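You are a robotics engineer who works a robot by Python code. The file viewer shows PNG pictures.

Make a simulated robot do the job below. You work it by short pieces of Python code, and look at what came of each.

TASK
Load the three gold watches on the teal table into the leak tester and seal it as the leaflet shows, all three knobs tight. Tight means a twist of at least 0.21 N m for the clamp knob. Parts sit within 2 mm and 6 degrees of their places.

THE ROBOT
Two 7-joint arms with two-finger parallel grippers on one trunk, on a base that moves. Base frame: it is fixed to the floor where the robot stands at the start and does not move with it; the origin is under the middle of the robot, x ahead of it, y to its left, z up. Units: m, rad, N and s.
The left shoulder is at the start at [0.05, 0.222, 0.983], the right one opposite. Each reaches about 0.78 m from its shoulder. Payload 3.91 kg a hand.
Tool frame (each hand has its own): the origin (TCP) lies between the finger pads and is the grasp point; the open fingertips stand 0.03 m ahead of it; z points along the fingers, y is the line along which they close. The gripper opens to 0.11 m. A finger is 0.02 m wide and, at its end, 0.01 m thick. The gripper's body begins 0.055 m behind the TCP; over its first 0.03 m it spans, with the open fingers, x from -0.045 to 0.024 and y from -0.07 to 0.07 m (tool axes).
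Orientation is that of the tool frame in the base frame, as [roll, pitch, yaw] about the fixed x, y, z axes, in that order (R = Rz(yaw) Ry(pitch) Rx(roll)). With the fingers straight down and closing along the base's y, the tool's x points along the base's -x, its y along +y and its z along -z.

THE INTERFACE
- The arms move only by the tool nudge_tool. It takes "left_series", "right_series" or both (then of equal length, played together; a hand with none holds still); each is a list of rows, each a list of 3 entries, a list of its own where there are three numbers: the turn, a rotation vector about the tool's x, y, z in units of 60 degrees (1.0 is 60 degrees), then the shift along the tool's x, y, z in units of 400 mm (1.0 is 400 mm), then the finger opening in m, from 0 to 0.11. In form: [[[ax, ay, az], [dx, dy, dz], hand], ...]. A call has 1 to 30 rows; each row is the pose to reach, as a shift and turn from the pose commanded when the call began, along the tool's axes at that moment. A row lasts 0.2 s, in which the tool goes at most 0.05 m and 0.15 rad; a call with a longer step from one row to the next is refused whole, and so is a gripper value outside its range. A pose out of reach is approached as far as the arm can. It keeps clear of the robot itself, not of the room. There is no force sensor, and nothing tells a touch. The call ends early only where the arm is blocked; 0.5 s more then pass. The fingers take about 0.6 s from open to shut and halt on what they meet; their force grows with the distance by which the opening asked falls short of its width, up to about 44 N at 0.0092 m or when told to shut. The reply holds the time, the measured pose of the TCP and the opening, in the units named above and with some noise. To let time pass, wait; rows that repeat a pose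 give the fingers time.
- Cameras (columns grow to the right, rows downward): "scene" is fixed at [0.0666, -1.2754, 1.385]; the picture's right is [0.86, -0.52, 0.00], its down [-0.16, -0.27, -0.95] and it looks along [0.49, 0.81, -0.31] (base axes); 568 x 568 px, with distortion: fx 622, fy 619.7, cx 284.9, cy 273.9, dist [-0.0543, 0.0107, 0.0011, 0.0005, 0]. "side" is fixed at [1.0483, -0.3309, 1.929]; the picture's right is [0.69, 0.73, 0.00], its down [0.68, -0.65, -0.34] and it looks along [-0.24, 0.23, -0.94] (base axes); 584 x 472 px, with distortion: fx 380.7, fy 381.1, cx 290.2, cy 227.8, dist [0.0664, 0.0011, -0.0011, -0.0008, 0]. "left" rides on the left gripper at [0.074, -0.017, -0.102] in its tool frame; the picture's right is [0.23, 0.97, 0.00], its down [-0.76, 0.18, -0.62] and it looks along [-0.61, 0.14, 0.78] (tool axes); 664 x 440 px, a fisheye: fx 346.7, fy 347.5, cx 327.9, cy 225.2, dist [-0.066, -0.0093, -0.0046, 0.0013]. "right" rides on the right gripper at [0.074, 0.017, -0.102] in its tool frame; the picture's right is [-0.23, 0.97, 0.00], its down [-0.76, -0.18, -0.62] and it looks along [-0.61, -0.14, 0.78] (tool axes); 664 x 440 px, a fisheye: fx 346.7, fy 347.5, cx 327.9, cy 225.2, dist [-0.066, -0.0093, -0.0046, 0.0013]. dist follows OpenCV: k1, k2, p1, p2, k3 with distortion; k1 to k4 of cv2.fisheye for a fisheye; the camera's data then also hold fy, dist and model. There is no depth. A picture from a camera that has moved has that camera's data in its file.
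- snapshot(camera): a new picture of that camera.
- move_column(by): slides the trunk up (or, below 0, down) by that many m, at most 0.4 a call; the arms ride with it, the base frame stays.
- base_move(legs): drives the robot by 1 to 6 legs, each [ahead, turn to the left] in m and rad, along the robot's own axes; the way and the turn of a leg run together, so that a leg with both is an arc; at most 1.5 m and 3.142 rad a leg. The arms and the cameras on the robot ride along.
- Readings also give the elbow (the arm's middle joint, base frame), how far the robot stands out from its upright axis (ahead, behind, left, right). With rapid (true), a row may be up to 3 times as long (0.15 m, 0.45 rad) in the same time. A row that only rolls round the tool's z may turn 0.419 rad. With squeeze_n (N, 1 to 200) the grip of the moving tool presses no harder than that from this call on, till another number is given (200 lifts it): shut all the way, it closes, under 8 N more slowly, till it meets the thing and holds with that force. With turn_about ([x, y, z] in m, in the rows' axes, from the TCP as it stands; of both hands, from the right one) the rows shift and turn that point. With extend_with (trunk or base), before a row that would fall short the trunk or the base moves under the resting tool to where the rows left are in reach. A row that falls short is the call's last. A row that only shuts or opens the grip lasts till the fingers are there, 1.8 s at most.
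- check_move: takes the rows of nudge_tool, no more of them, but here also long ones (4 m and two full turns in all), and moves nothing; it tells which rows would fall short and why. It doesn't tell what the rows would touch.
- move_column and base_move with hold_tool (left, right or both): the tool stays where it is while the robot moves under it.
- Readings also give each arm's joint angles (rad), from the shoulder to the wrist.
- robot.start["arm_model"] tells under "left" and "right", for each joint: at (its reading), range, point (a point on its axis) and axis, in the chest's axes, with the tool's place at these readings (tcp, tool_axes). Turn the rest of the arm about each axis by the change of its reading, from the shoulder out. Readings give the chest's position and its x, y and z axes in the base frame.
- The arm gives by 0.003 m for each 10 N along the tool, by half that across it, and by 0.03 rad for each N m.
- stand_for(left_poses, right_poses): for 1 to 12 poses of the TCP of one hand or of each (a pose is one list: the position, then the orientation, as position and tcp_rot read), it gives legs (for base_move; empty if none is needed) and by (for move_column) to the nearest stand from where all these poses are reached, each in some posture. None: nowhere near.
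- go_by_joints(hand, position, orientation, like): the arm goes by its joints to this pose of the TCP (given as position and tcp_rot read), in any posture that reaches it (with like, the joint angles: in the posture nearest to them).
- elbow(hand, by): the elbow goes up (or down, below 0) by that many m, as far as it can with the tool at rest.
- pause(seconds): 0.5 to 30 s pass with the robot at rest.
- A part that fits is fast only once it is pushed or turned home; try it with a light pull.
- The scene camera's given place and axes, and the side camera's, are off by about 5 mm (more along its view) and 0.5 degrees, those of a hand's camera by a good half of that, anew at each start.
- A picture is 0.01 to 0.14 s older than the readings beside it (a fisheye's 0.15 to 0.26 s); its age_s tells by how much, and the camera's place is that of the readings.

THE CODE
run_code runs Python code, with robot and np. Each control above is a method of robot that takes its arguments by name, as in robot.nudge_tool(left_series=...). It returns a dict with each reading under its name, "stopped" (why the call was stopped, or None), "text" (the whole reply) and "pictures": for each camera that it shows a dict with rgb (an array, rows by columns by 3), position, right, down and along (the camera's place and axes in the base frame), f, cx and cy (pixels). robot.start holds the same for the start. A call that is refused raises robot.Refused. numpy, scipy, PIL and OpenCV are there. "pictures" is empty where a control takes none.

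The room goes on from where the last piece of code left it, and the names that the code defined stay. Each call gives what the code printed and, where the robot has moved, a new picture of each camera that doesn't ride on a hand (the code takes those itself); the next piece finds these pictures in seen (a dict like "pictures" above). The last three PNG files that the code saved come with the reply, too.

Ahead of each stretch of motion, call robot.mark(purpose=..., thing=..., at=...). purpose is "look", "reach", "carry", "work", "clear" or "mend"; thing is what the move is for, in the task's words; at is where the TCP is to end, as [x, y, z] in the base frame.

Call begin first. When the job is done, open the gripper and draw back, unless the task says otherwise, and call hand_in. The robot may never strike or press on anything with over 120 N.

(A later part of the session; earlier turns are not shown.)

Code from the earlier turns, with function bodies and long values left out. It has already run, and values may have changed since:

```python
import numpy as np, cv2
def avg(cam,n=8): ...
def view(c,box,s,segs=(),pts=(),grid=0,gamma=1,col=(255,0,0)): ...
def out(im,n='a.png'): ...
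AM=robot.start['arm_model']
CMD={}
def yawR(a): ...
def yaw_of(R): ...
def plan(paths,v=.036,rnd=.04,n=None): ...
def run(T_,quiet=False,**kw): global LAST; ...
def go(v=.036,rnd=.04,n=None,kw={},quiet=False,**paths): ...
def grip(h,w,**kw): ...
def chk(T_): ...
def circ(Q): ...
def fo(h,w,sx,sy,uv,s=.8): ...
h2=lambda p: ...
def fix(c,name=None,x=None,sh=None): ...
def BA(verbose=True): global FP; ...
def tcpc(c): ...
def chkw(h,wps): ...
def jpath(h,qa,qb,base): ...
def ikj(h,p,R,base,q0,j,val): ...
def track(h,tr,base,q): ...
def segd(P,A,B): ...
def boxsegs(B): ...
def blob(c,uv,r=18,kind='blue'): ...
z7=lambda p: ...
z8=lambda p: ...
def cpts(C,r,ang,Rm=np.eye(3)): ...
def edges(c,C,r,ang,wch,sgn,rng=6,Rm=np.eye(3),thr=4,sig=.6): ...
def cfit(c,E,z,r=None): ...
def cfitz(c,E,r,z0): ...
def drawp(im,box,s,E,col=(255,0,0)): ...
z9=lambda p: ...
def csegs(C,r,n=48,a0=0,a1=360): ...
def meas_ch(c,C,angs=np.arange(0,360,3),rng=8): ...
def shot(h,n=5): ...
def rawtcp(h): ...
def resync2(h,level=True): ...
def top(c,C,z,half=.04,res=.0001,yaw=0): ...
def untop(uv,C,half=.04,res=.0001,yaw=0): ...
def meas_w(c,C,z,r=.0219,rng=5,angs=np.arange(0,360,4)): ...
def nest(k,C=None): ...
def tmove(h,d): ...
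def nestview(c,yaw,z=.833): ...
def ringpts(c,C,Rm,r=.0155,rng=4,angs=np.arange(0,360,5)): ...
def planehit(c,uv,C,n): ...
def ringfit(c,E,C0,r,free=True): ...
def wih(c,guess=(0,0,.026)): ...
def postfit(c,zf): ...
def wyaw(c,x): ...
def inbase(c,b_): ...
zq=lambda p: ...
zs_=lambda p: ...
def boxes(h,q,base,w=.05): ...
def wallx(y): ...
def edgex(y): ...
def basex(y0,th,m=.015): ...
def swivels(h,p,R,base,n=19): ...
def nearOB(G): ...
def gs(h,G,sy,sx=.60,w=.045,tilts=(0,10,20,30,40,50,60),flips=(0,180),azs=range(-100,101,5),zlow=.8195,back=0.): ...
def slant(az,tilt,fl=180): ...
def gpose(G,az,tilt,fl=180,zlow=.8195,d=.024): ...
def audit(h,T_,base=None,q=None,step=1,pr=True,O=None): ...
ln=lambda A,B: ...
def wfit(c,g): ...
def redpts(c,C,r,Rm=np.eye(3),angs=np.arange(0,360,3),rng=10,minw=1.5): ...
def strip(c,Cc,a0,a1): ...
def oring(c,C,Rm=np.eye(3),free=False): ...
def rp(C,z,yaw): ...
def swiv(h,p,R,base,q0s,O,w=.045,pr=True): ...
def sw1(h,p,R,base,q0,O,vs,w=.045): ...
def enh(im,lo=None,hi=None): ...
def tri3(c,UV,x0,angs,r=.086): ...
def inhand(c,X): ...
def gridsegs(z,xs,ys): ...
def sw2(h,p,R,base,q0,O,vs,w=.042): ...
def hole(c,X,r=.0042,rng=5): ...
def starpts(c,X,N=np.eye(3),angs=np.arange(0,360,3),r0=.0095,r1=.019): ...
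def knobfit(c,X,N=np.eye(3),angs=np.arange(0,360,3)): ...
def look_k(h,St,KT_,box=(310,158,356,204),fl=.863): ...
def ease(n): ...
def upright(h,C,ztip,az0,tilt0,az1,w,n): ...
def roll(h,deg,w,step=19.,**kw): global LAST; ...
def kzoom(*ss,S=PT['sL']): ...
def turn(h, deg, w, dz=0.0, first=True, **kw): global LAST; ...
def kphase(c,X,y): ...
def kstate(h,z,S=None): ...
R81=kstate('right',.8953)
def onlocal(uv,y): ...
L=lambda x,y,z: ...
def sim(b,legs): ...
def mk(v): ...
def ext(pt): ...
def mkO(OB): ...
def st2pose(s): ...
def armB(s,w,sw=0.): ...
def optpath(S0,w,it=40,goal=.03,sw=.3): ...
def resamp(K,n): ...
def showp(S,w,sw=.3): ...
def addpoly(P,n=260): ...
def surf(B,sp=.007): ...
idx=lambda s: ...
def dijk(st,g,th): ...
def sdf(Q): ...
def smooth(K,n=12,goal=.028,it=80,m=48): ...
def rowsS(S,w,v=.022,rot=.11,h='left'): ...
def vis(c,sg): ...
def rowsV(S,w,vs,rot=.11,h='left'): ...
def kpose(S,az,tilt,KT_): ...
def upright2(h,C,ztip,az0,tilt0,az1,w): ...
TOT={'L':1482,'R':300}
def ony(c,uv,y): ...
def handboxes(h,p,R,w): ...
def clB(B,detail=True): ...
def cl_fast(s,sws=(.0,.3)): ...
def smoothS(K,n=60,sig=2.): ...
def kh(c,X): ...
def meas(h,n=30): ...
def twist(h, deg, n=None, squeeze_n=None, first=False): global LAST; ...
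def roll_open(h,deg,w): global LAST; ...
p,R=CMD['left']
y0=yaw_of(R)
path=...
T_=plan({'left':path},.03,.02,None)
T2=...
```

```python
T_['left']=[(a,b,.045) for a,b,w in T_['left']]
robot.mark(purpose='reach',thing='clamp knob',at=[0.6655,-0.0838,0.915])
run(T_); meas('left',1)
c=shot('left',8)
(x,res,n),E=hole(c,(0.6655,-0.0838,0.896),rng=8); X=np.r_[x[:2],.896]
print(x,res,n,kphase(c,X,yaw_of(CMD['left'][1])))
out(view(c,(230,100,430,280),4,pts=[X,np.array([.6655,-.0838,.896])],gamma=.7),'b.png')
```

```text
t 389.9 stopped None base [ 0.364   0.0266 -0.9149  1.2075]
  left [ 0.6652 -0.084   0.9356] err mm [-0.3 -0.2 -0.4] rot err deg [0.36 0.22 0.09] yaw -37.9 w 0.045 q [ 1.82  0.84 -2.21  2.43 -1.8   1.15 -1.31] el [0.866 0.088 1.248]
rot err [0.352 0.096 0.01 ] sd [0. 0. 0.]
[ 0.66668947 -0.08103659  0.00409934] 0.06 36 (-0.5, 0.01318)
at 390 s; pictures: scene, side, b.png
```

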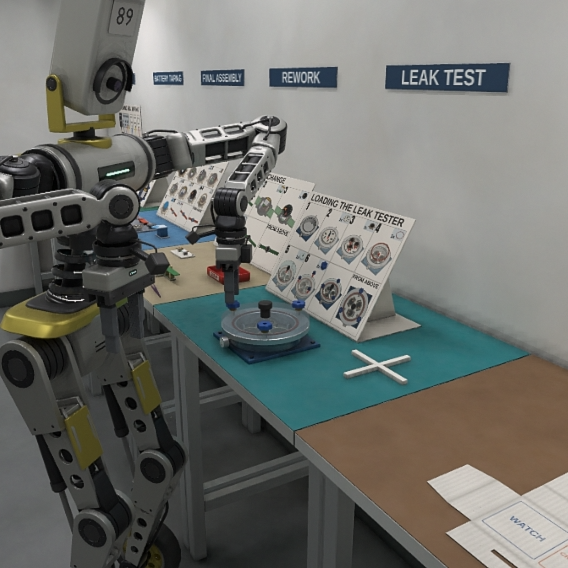

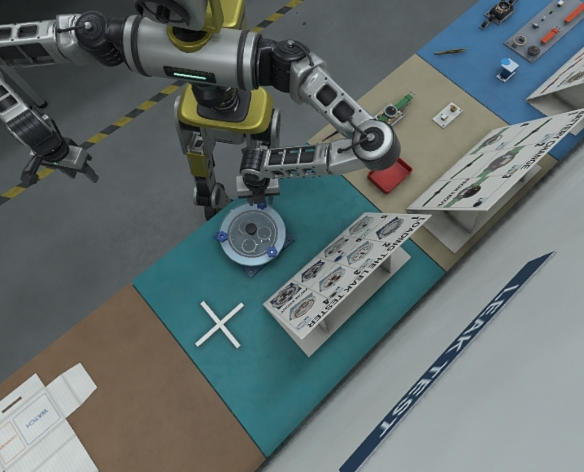

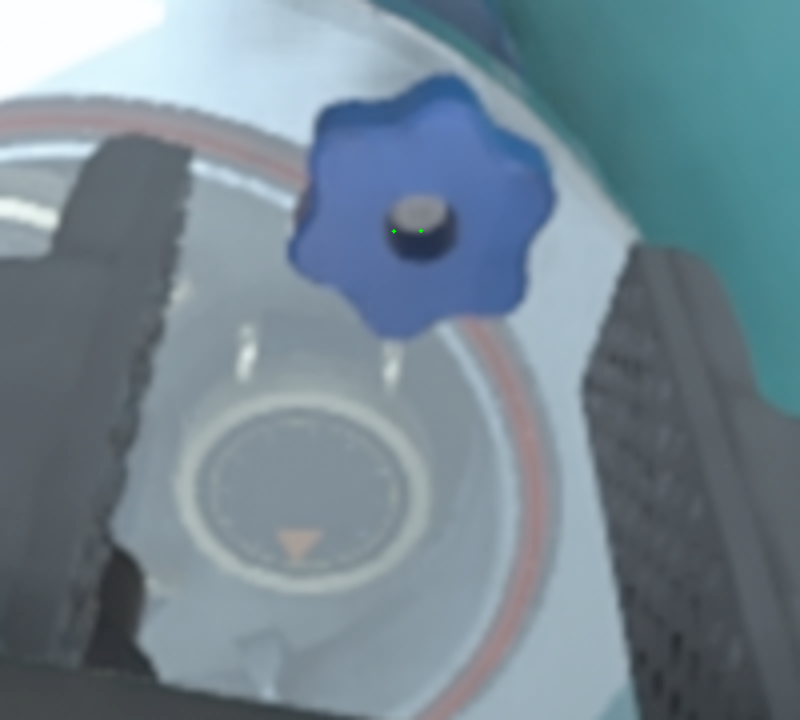

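```python
go(left=[(np.array([.6667,-.0814,.9150]),yawR(-38.5),.04)],n=3); meas('left',1)
robot.mark(purpose='work',thing='clamp knob',at=[0.6667,-0.0814,0.915])
grip('left',0.,squeeze_n=18); meas('left',1)
twist('left',20,n=4); meas('left',1)
c=kstate('left',0.8958)
```

```text
t 391.1 stopped None base [ 0.3637  0.0248 -0.9147  1.2024]
  left [ 0.6667 -0.0807  0.9144] err mm [ 0.   0.7 -0.6] rot err deg [0.46 0.15 0.02] yaw -38.5 w 0.0402 q [ 1.76  0.85 -2.22  2.41 -1.87  1.15 -1.31] el [0.864 0.088 1.227]
rot err [ 0.386  0.122 -0.122] sd [0. 0. 0.]
t 392.4 stopped None base [ 0.3634  0.0243 -0.9149  1.2024]
  left [ 0.6658 -0.0829  0.9136] err mm [-0.9 -1.5 -1.4] rot err deg [0.18 0.37 0.02] yaw -38.5 w 0.0272 q [ 1.75  0.85 -2.21  2.41 -1.87  1.14 -1.31] el [0.864 0.088 1.227]
rot err [ 0.072  0.346 -0.123] sd [0. 0. 0.]
t 393.6 stopped None base [ 0.3639  0.0263 -0.9149  1.2079]
  left [ 0.6663 -0.0824  0.9136] err mm [-0.4 -1.  -1.4] rot err deg [0.01 0.52 1.11] yaw -57.4 w 0.0273 q [ 1.71  0.86 -2.19  2.41 -1.9   1.16 -1.65] el [0.866 0.09  1.224]
rot err [0.07  0.544 0.966] sd [0. 0. 0.]
hole [ 0.66782 -0.08325  0.00432] 0.06 phase rel hand, r (1.9, 0.01345) cmd yaw -58.5
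at 394 s; pictures: scene, side, b.png
```

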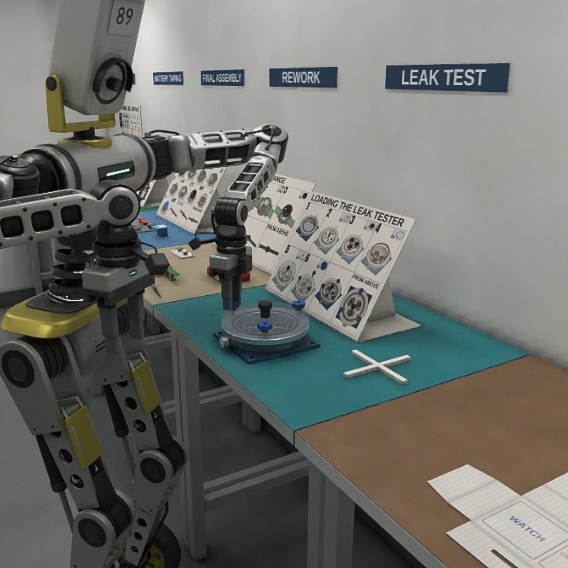

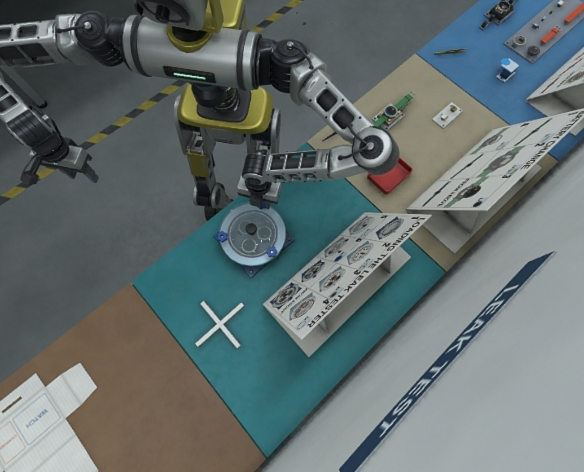

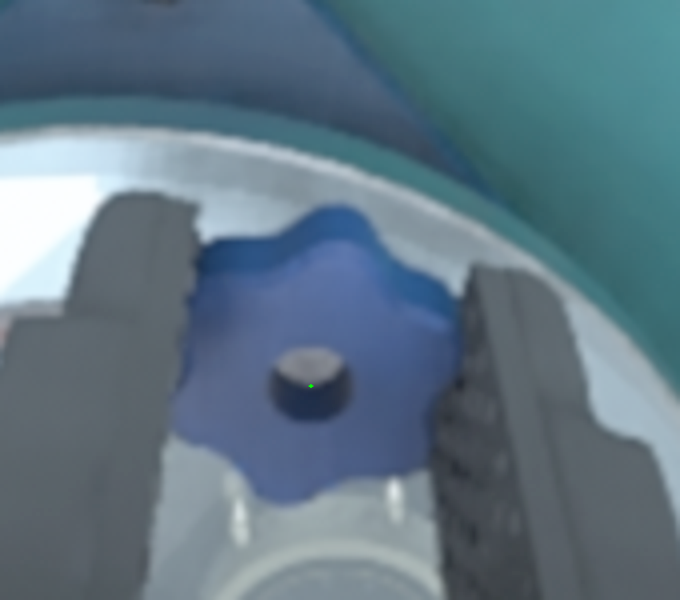

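```python
TOT['L']=1500
p,R=CMD['left']; y0=yaw_of(R)
path=[(np.array([p[0],p[1]-.001,.928]),yawR(y0),.05),(np.array([p[0]-.006,p[1]-.02,.962]),yawR(y0+6),.055),(np.array([.575,-.20,1.035]),yawR(-15),.06)]
T_=plan({'left':path},.032,.025,None)
T_['left']=[(p,R,.05)]+[(a,b,max(w,.05)) for a,b,w in T_['left']]
print(len(T_['left'])); audit('left',T_,step=1); print(chk(T_))
for pp,RR,w in T_['left']: print(pp.round(4),round(yaw_of(RR),1),round(w,3),'d lid knob %.3f'%np.hypot(pp[0]-.709,pp[1]+.159))
```

```text
12
0 [ 0.667 -0.081  0.915] (0.118, 'tip', 'table') q [ 1.71  0.86 -2.19  2.41 -1.91  1.16 -1.65] e 0.0000
1 [ 0.666 -0.084  0.926] (0.1293, 'tip', 'table') q [ 1.74  0.86 -2.17  2.42 -1.86  1.18 -1.65] e 0.0000
2 [ 0.663 -0.093  0.947] (0.1502, 'tip', 'table') q [ 1.79  0.84 -2.12  2.42 -1.77  1.21 -1.61] e 0.0000
3 [ 0.656 -0.107  0.966] (0.1689, 'tip', 'table') q [ 1.82  0.79 -2.06  2.4  -1.68  1.23 -1.52] e 0.0000
4 [ 0.644 -0.12   0.976] (0.1789, 'tip', 'table') q [ 1.83  0.72 -2.02  2.37 -1.63  1.24 -1.4 ] e 0.0000
5 [ 0.633 -0.134  0.986] (0.1888, 'tip', 'table') q [ 1.84  0.66 -1.98  2.34 -1.58  1.25 -1.29] e 0.0000
6 [ 0.621 -0.147  0.996] (0.1986, 'tip', 'table') q [ 1.85  0.6  -1.94  2.3  -1.53  1.26 -1.18] e 0.0000
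7 [ 0.61  -0.16   1.005] (0.2085, 'tip', 'table') q [ 1.86  0.53 -1.91  2.26 -1.49  1.27 -1.08] e 0.0000
8 [ 0.598 -0.173  1.015] (0.2183, 'tip', 'table') q [ 1.88  0.47 -1.87  2.22 -1.44  1.28 -0.98] e 0.0000
9 [ 0.587 -0.187  1.025] (0.2282, 'tip', 'table') q [ 1.89  0.42 -1.85  2.17 -1.4   1.29 -0.89] e 0.0000
10 [ 0.579 -0.196  1.032] (0.2347, 'tip', 'table') q [ 1.9   0.38 -1.83  2.13 -1.37  1.3  -0.83] e 0.0000
11 [ 0.575 -0.2    1.035] (0.238, 'tip', 'table') q [ 1.91  0.36 -1.82  2.11 -1.36  1.3  -0.8 ] e 0.0000
worst (0.118, 'tip', 'table', 0)
every row is in reach
None
[ 0.6667 -0.0814  0.915 ] -58.5 0.05 d lid knob 0.088
[ 0.6662 -0.0836  0.9263] -58.0 0.05 d lid knob 0.087
[ 0.6633 -0.0931  0.9472] -55.1 0.053 d lid knob 0.080
[ 0.6558 -0.1069  0.9659] -50.4 0.055 d lid knob 0.074
[ 0.6443 -0.1202  0.9759] -45.3 0.056 d lid knob 0.075
[ 0.6328 -0.1335  0.9858] -40.3 0.057 d lid knob 0.080
[ 0.6212 -0.1468  0.9956] -35.2 0.057 d lid knob 0.089
[ 0.6097 -0.1601  1.0055] -30.2 0.058 d lid knob 0.099
[ 0.5981 -0.1734  1.0153] -25.1 0.059 d lid knob 0.112
[ 0.5866 -0.1867  1.0252] -20.1 0.059 d lid knob 0.126
[ 0.5789 -0.1956  1.0317] -16.7 0.06 d lid knob 0.135
[ 0.575 -0.2    1.035] -15.0 0.06 d lid knob 0.140
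at 394 s; pictures: scene, side
```

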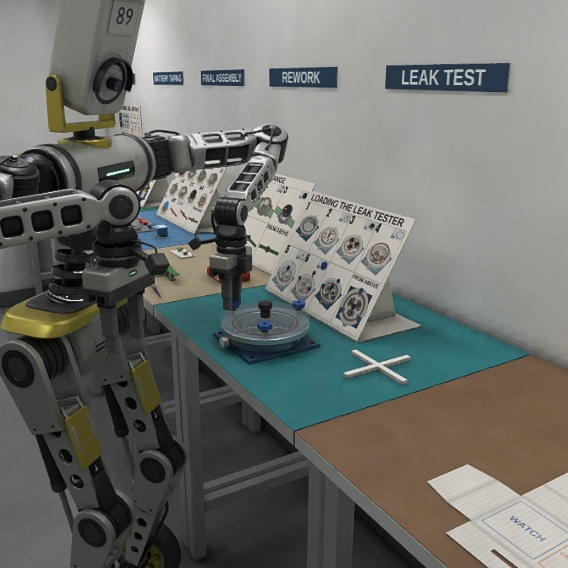

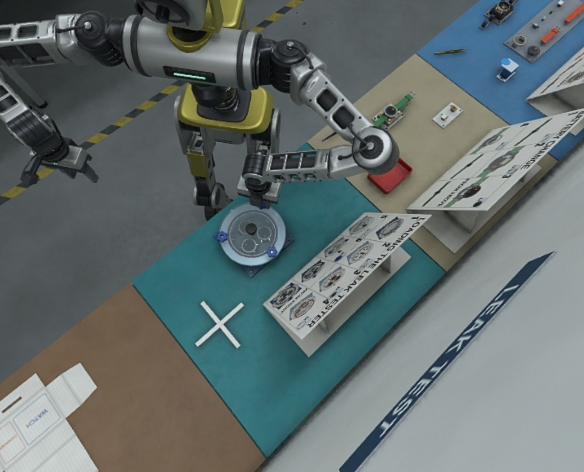

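```python
robot.mark(purpose='clear',thing='clamp knob',at=[0.575,-0.2,1.035])
run(T_)
cf=shot('left',10); sf=fix(dict(avg('scene',16),name='scene')); df=fix(dict(avg('side',16),name='side'))
out(view(cf,(0,0,664,440),2,gamma=.85),'b.png')
a=view(R81['scene'],(205,290,335,370),7); b=view(sf,(205,290,335,370),7)
out(np.vstack([np.array(a),np.array(b)]),'a.png')
st=robot.start['pictures']
print(st.keys())
from PIL import Image
im=np.hstack([st['scene']['rgb'],sf['rgb']]); im2=np.hstack([st['side']['rgb'],df['rgb']])
W=max(im.shape[1],im2.shape[1]); pad=lambda x:np.pad(x,((0,0),(0,W-x.shape[1]),(0,0)))
Image.fromarray(np.vstack([pad(im),pad(im2)])).save('c.png')
```

```text
t 396.8 stopped None base [ 0.3641  0.0265 -0.9147  1.2057]
  left [ 0.5764 -0.2018  1.0345] err mm [ 1.4 -1.8 -0.5] rot err deg [0.35 0.08 0.3 ] yaw -14.7 w 0.0606 q [ 1.9   0.37 -1.81  2.1  -1.36  1.32 -0.81] el [ 0.807 -0.039  1.292]
dict_keys(['scene', 'right', 'left', 'side'])
at 397 s; pictures: scene, side, b.png, a.png, c.png
```

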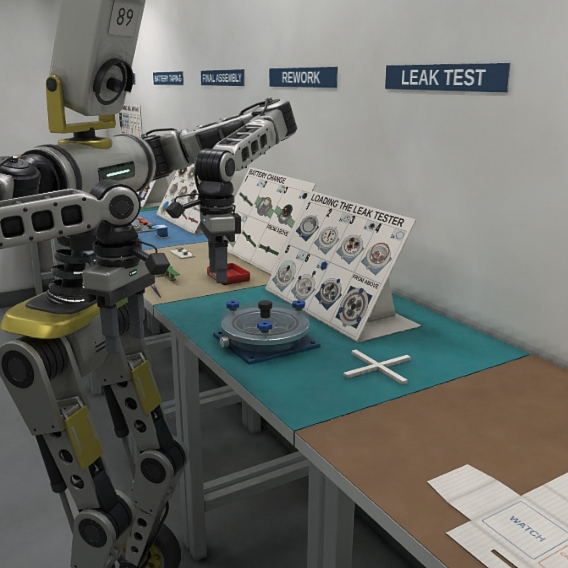

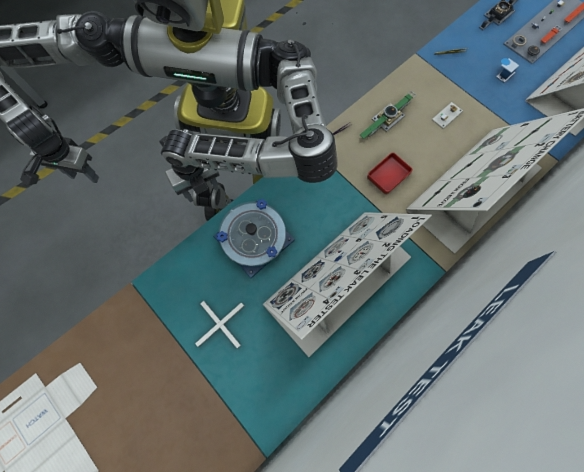

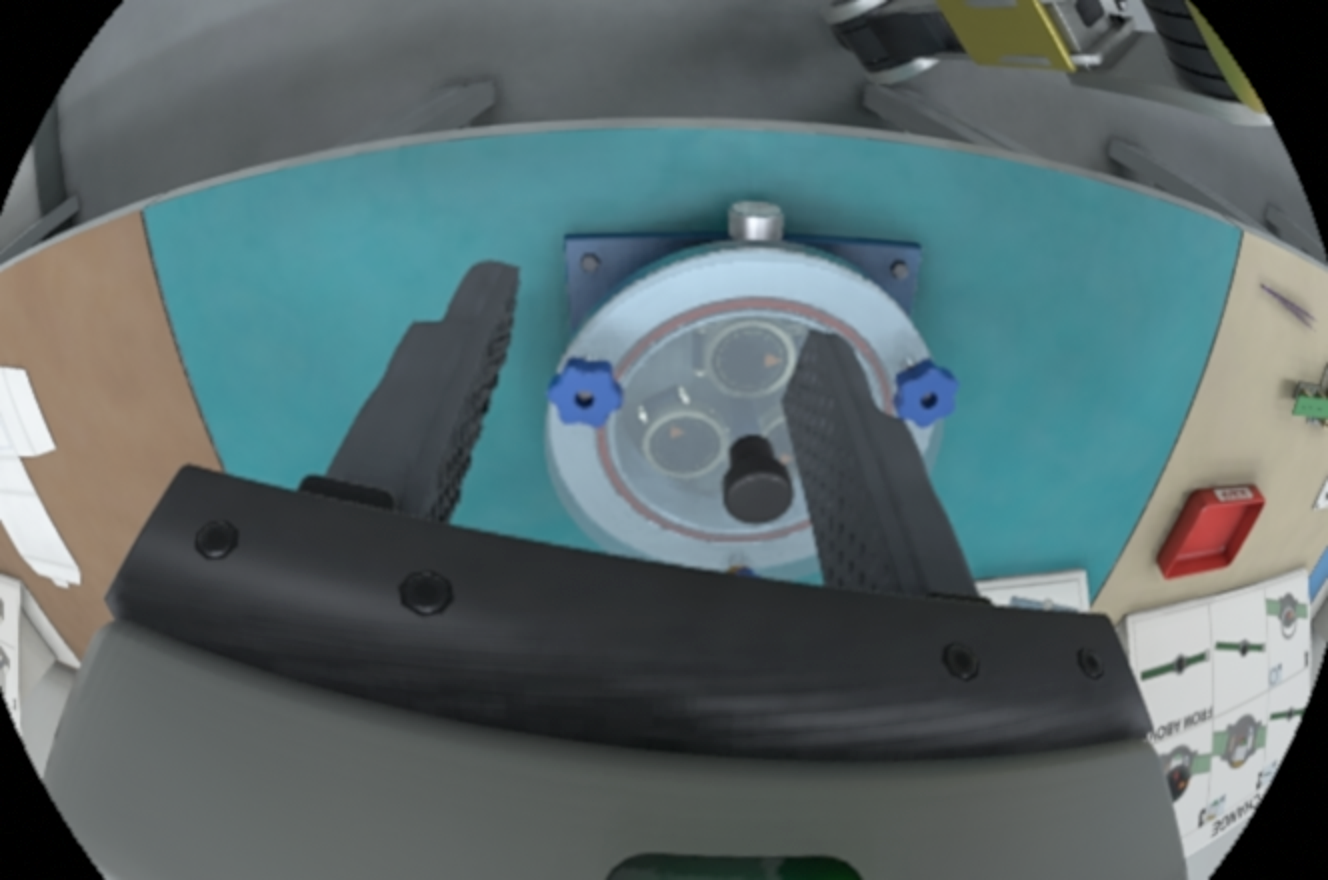

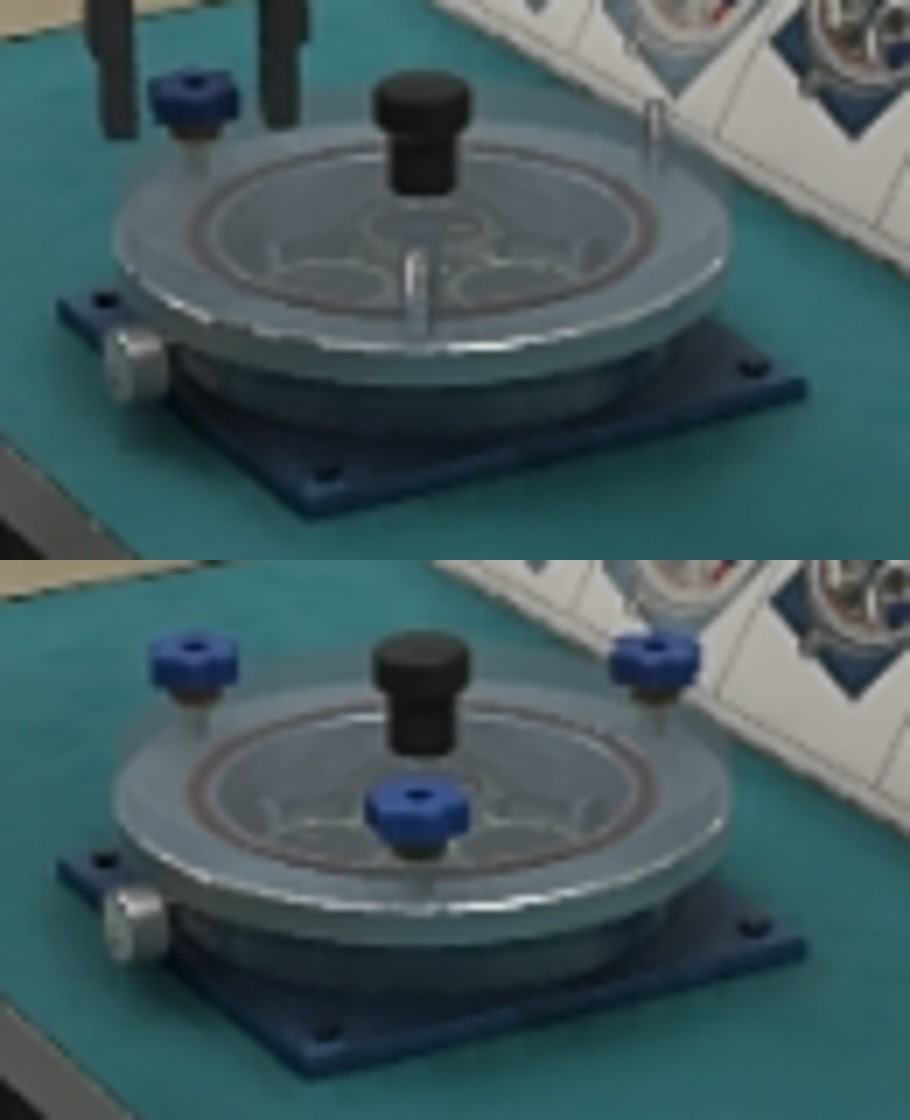

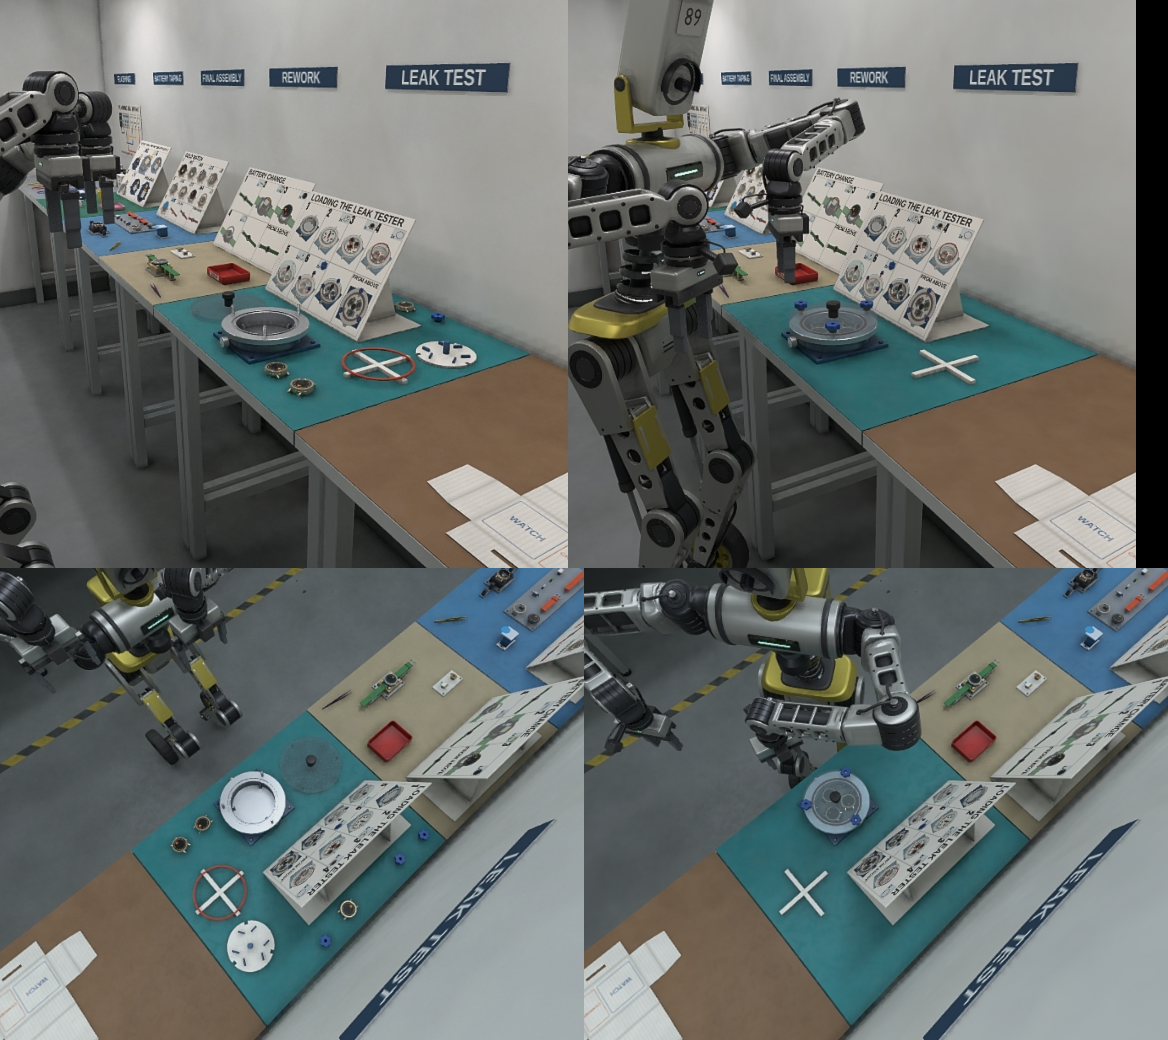

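Request:
hand_in()

```text
Handed in.
```

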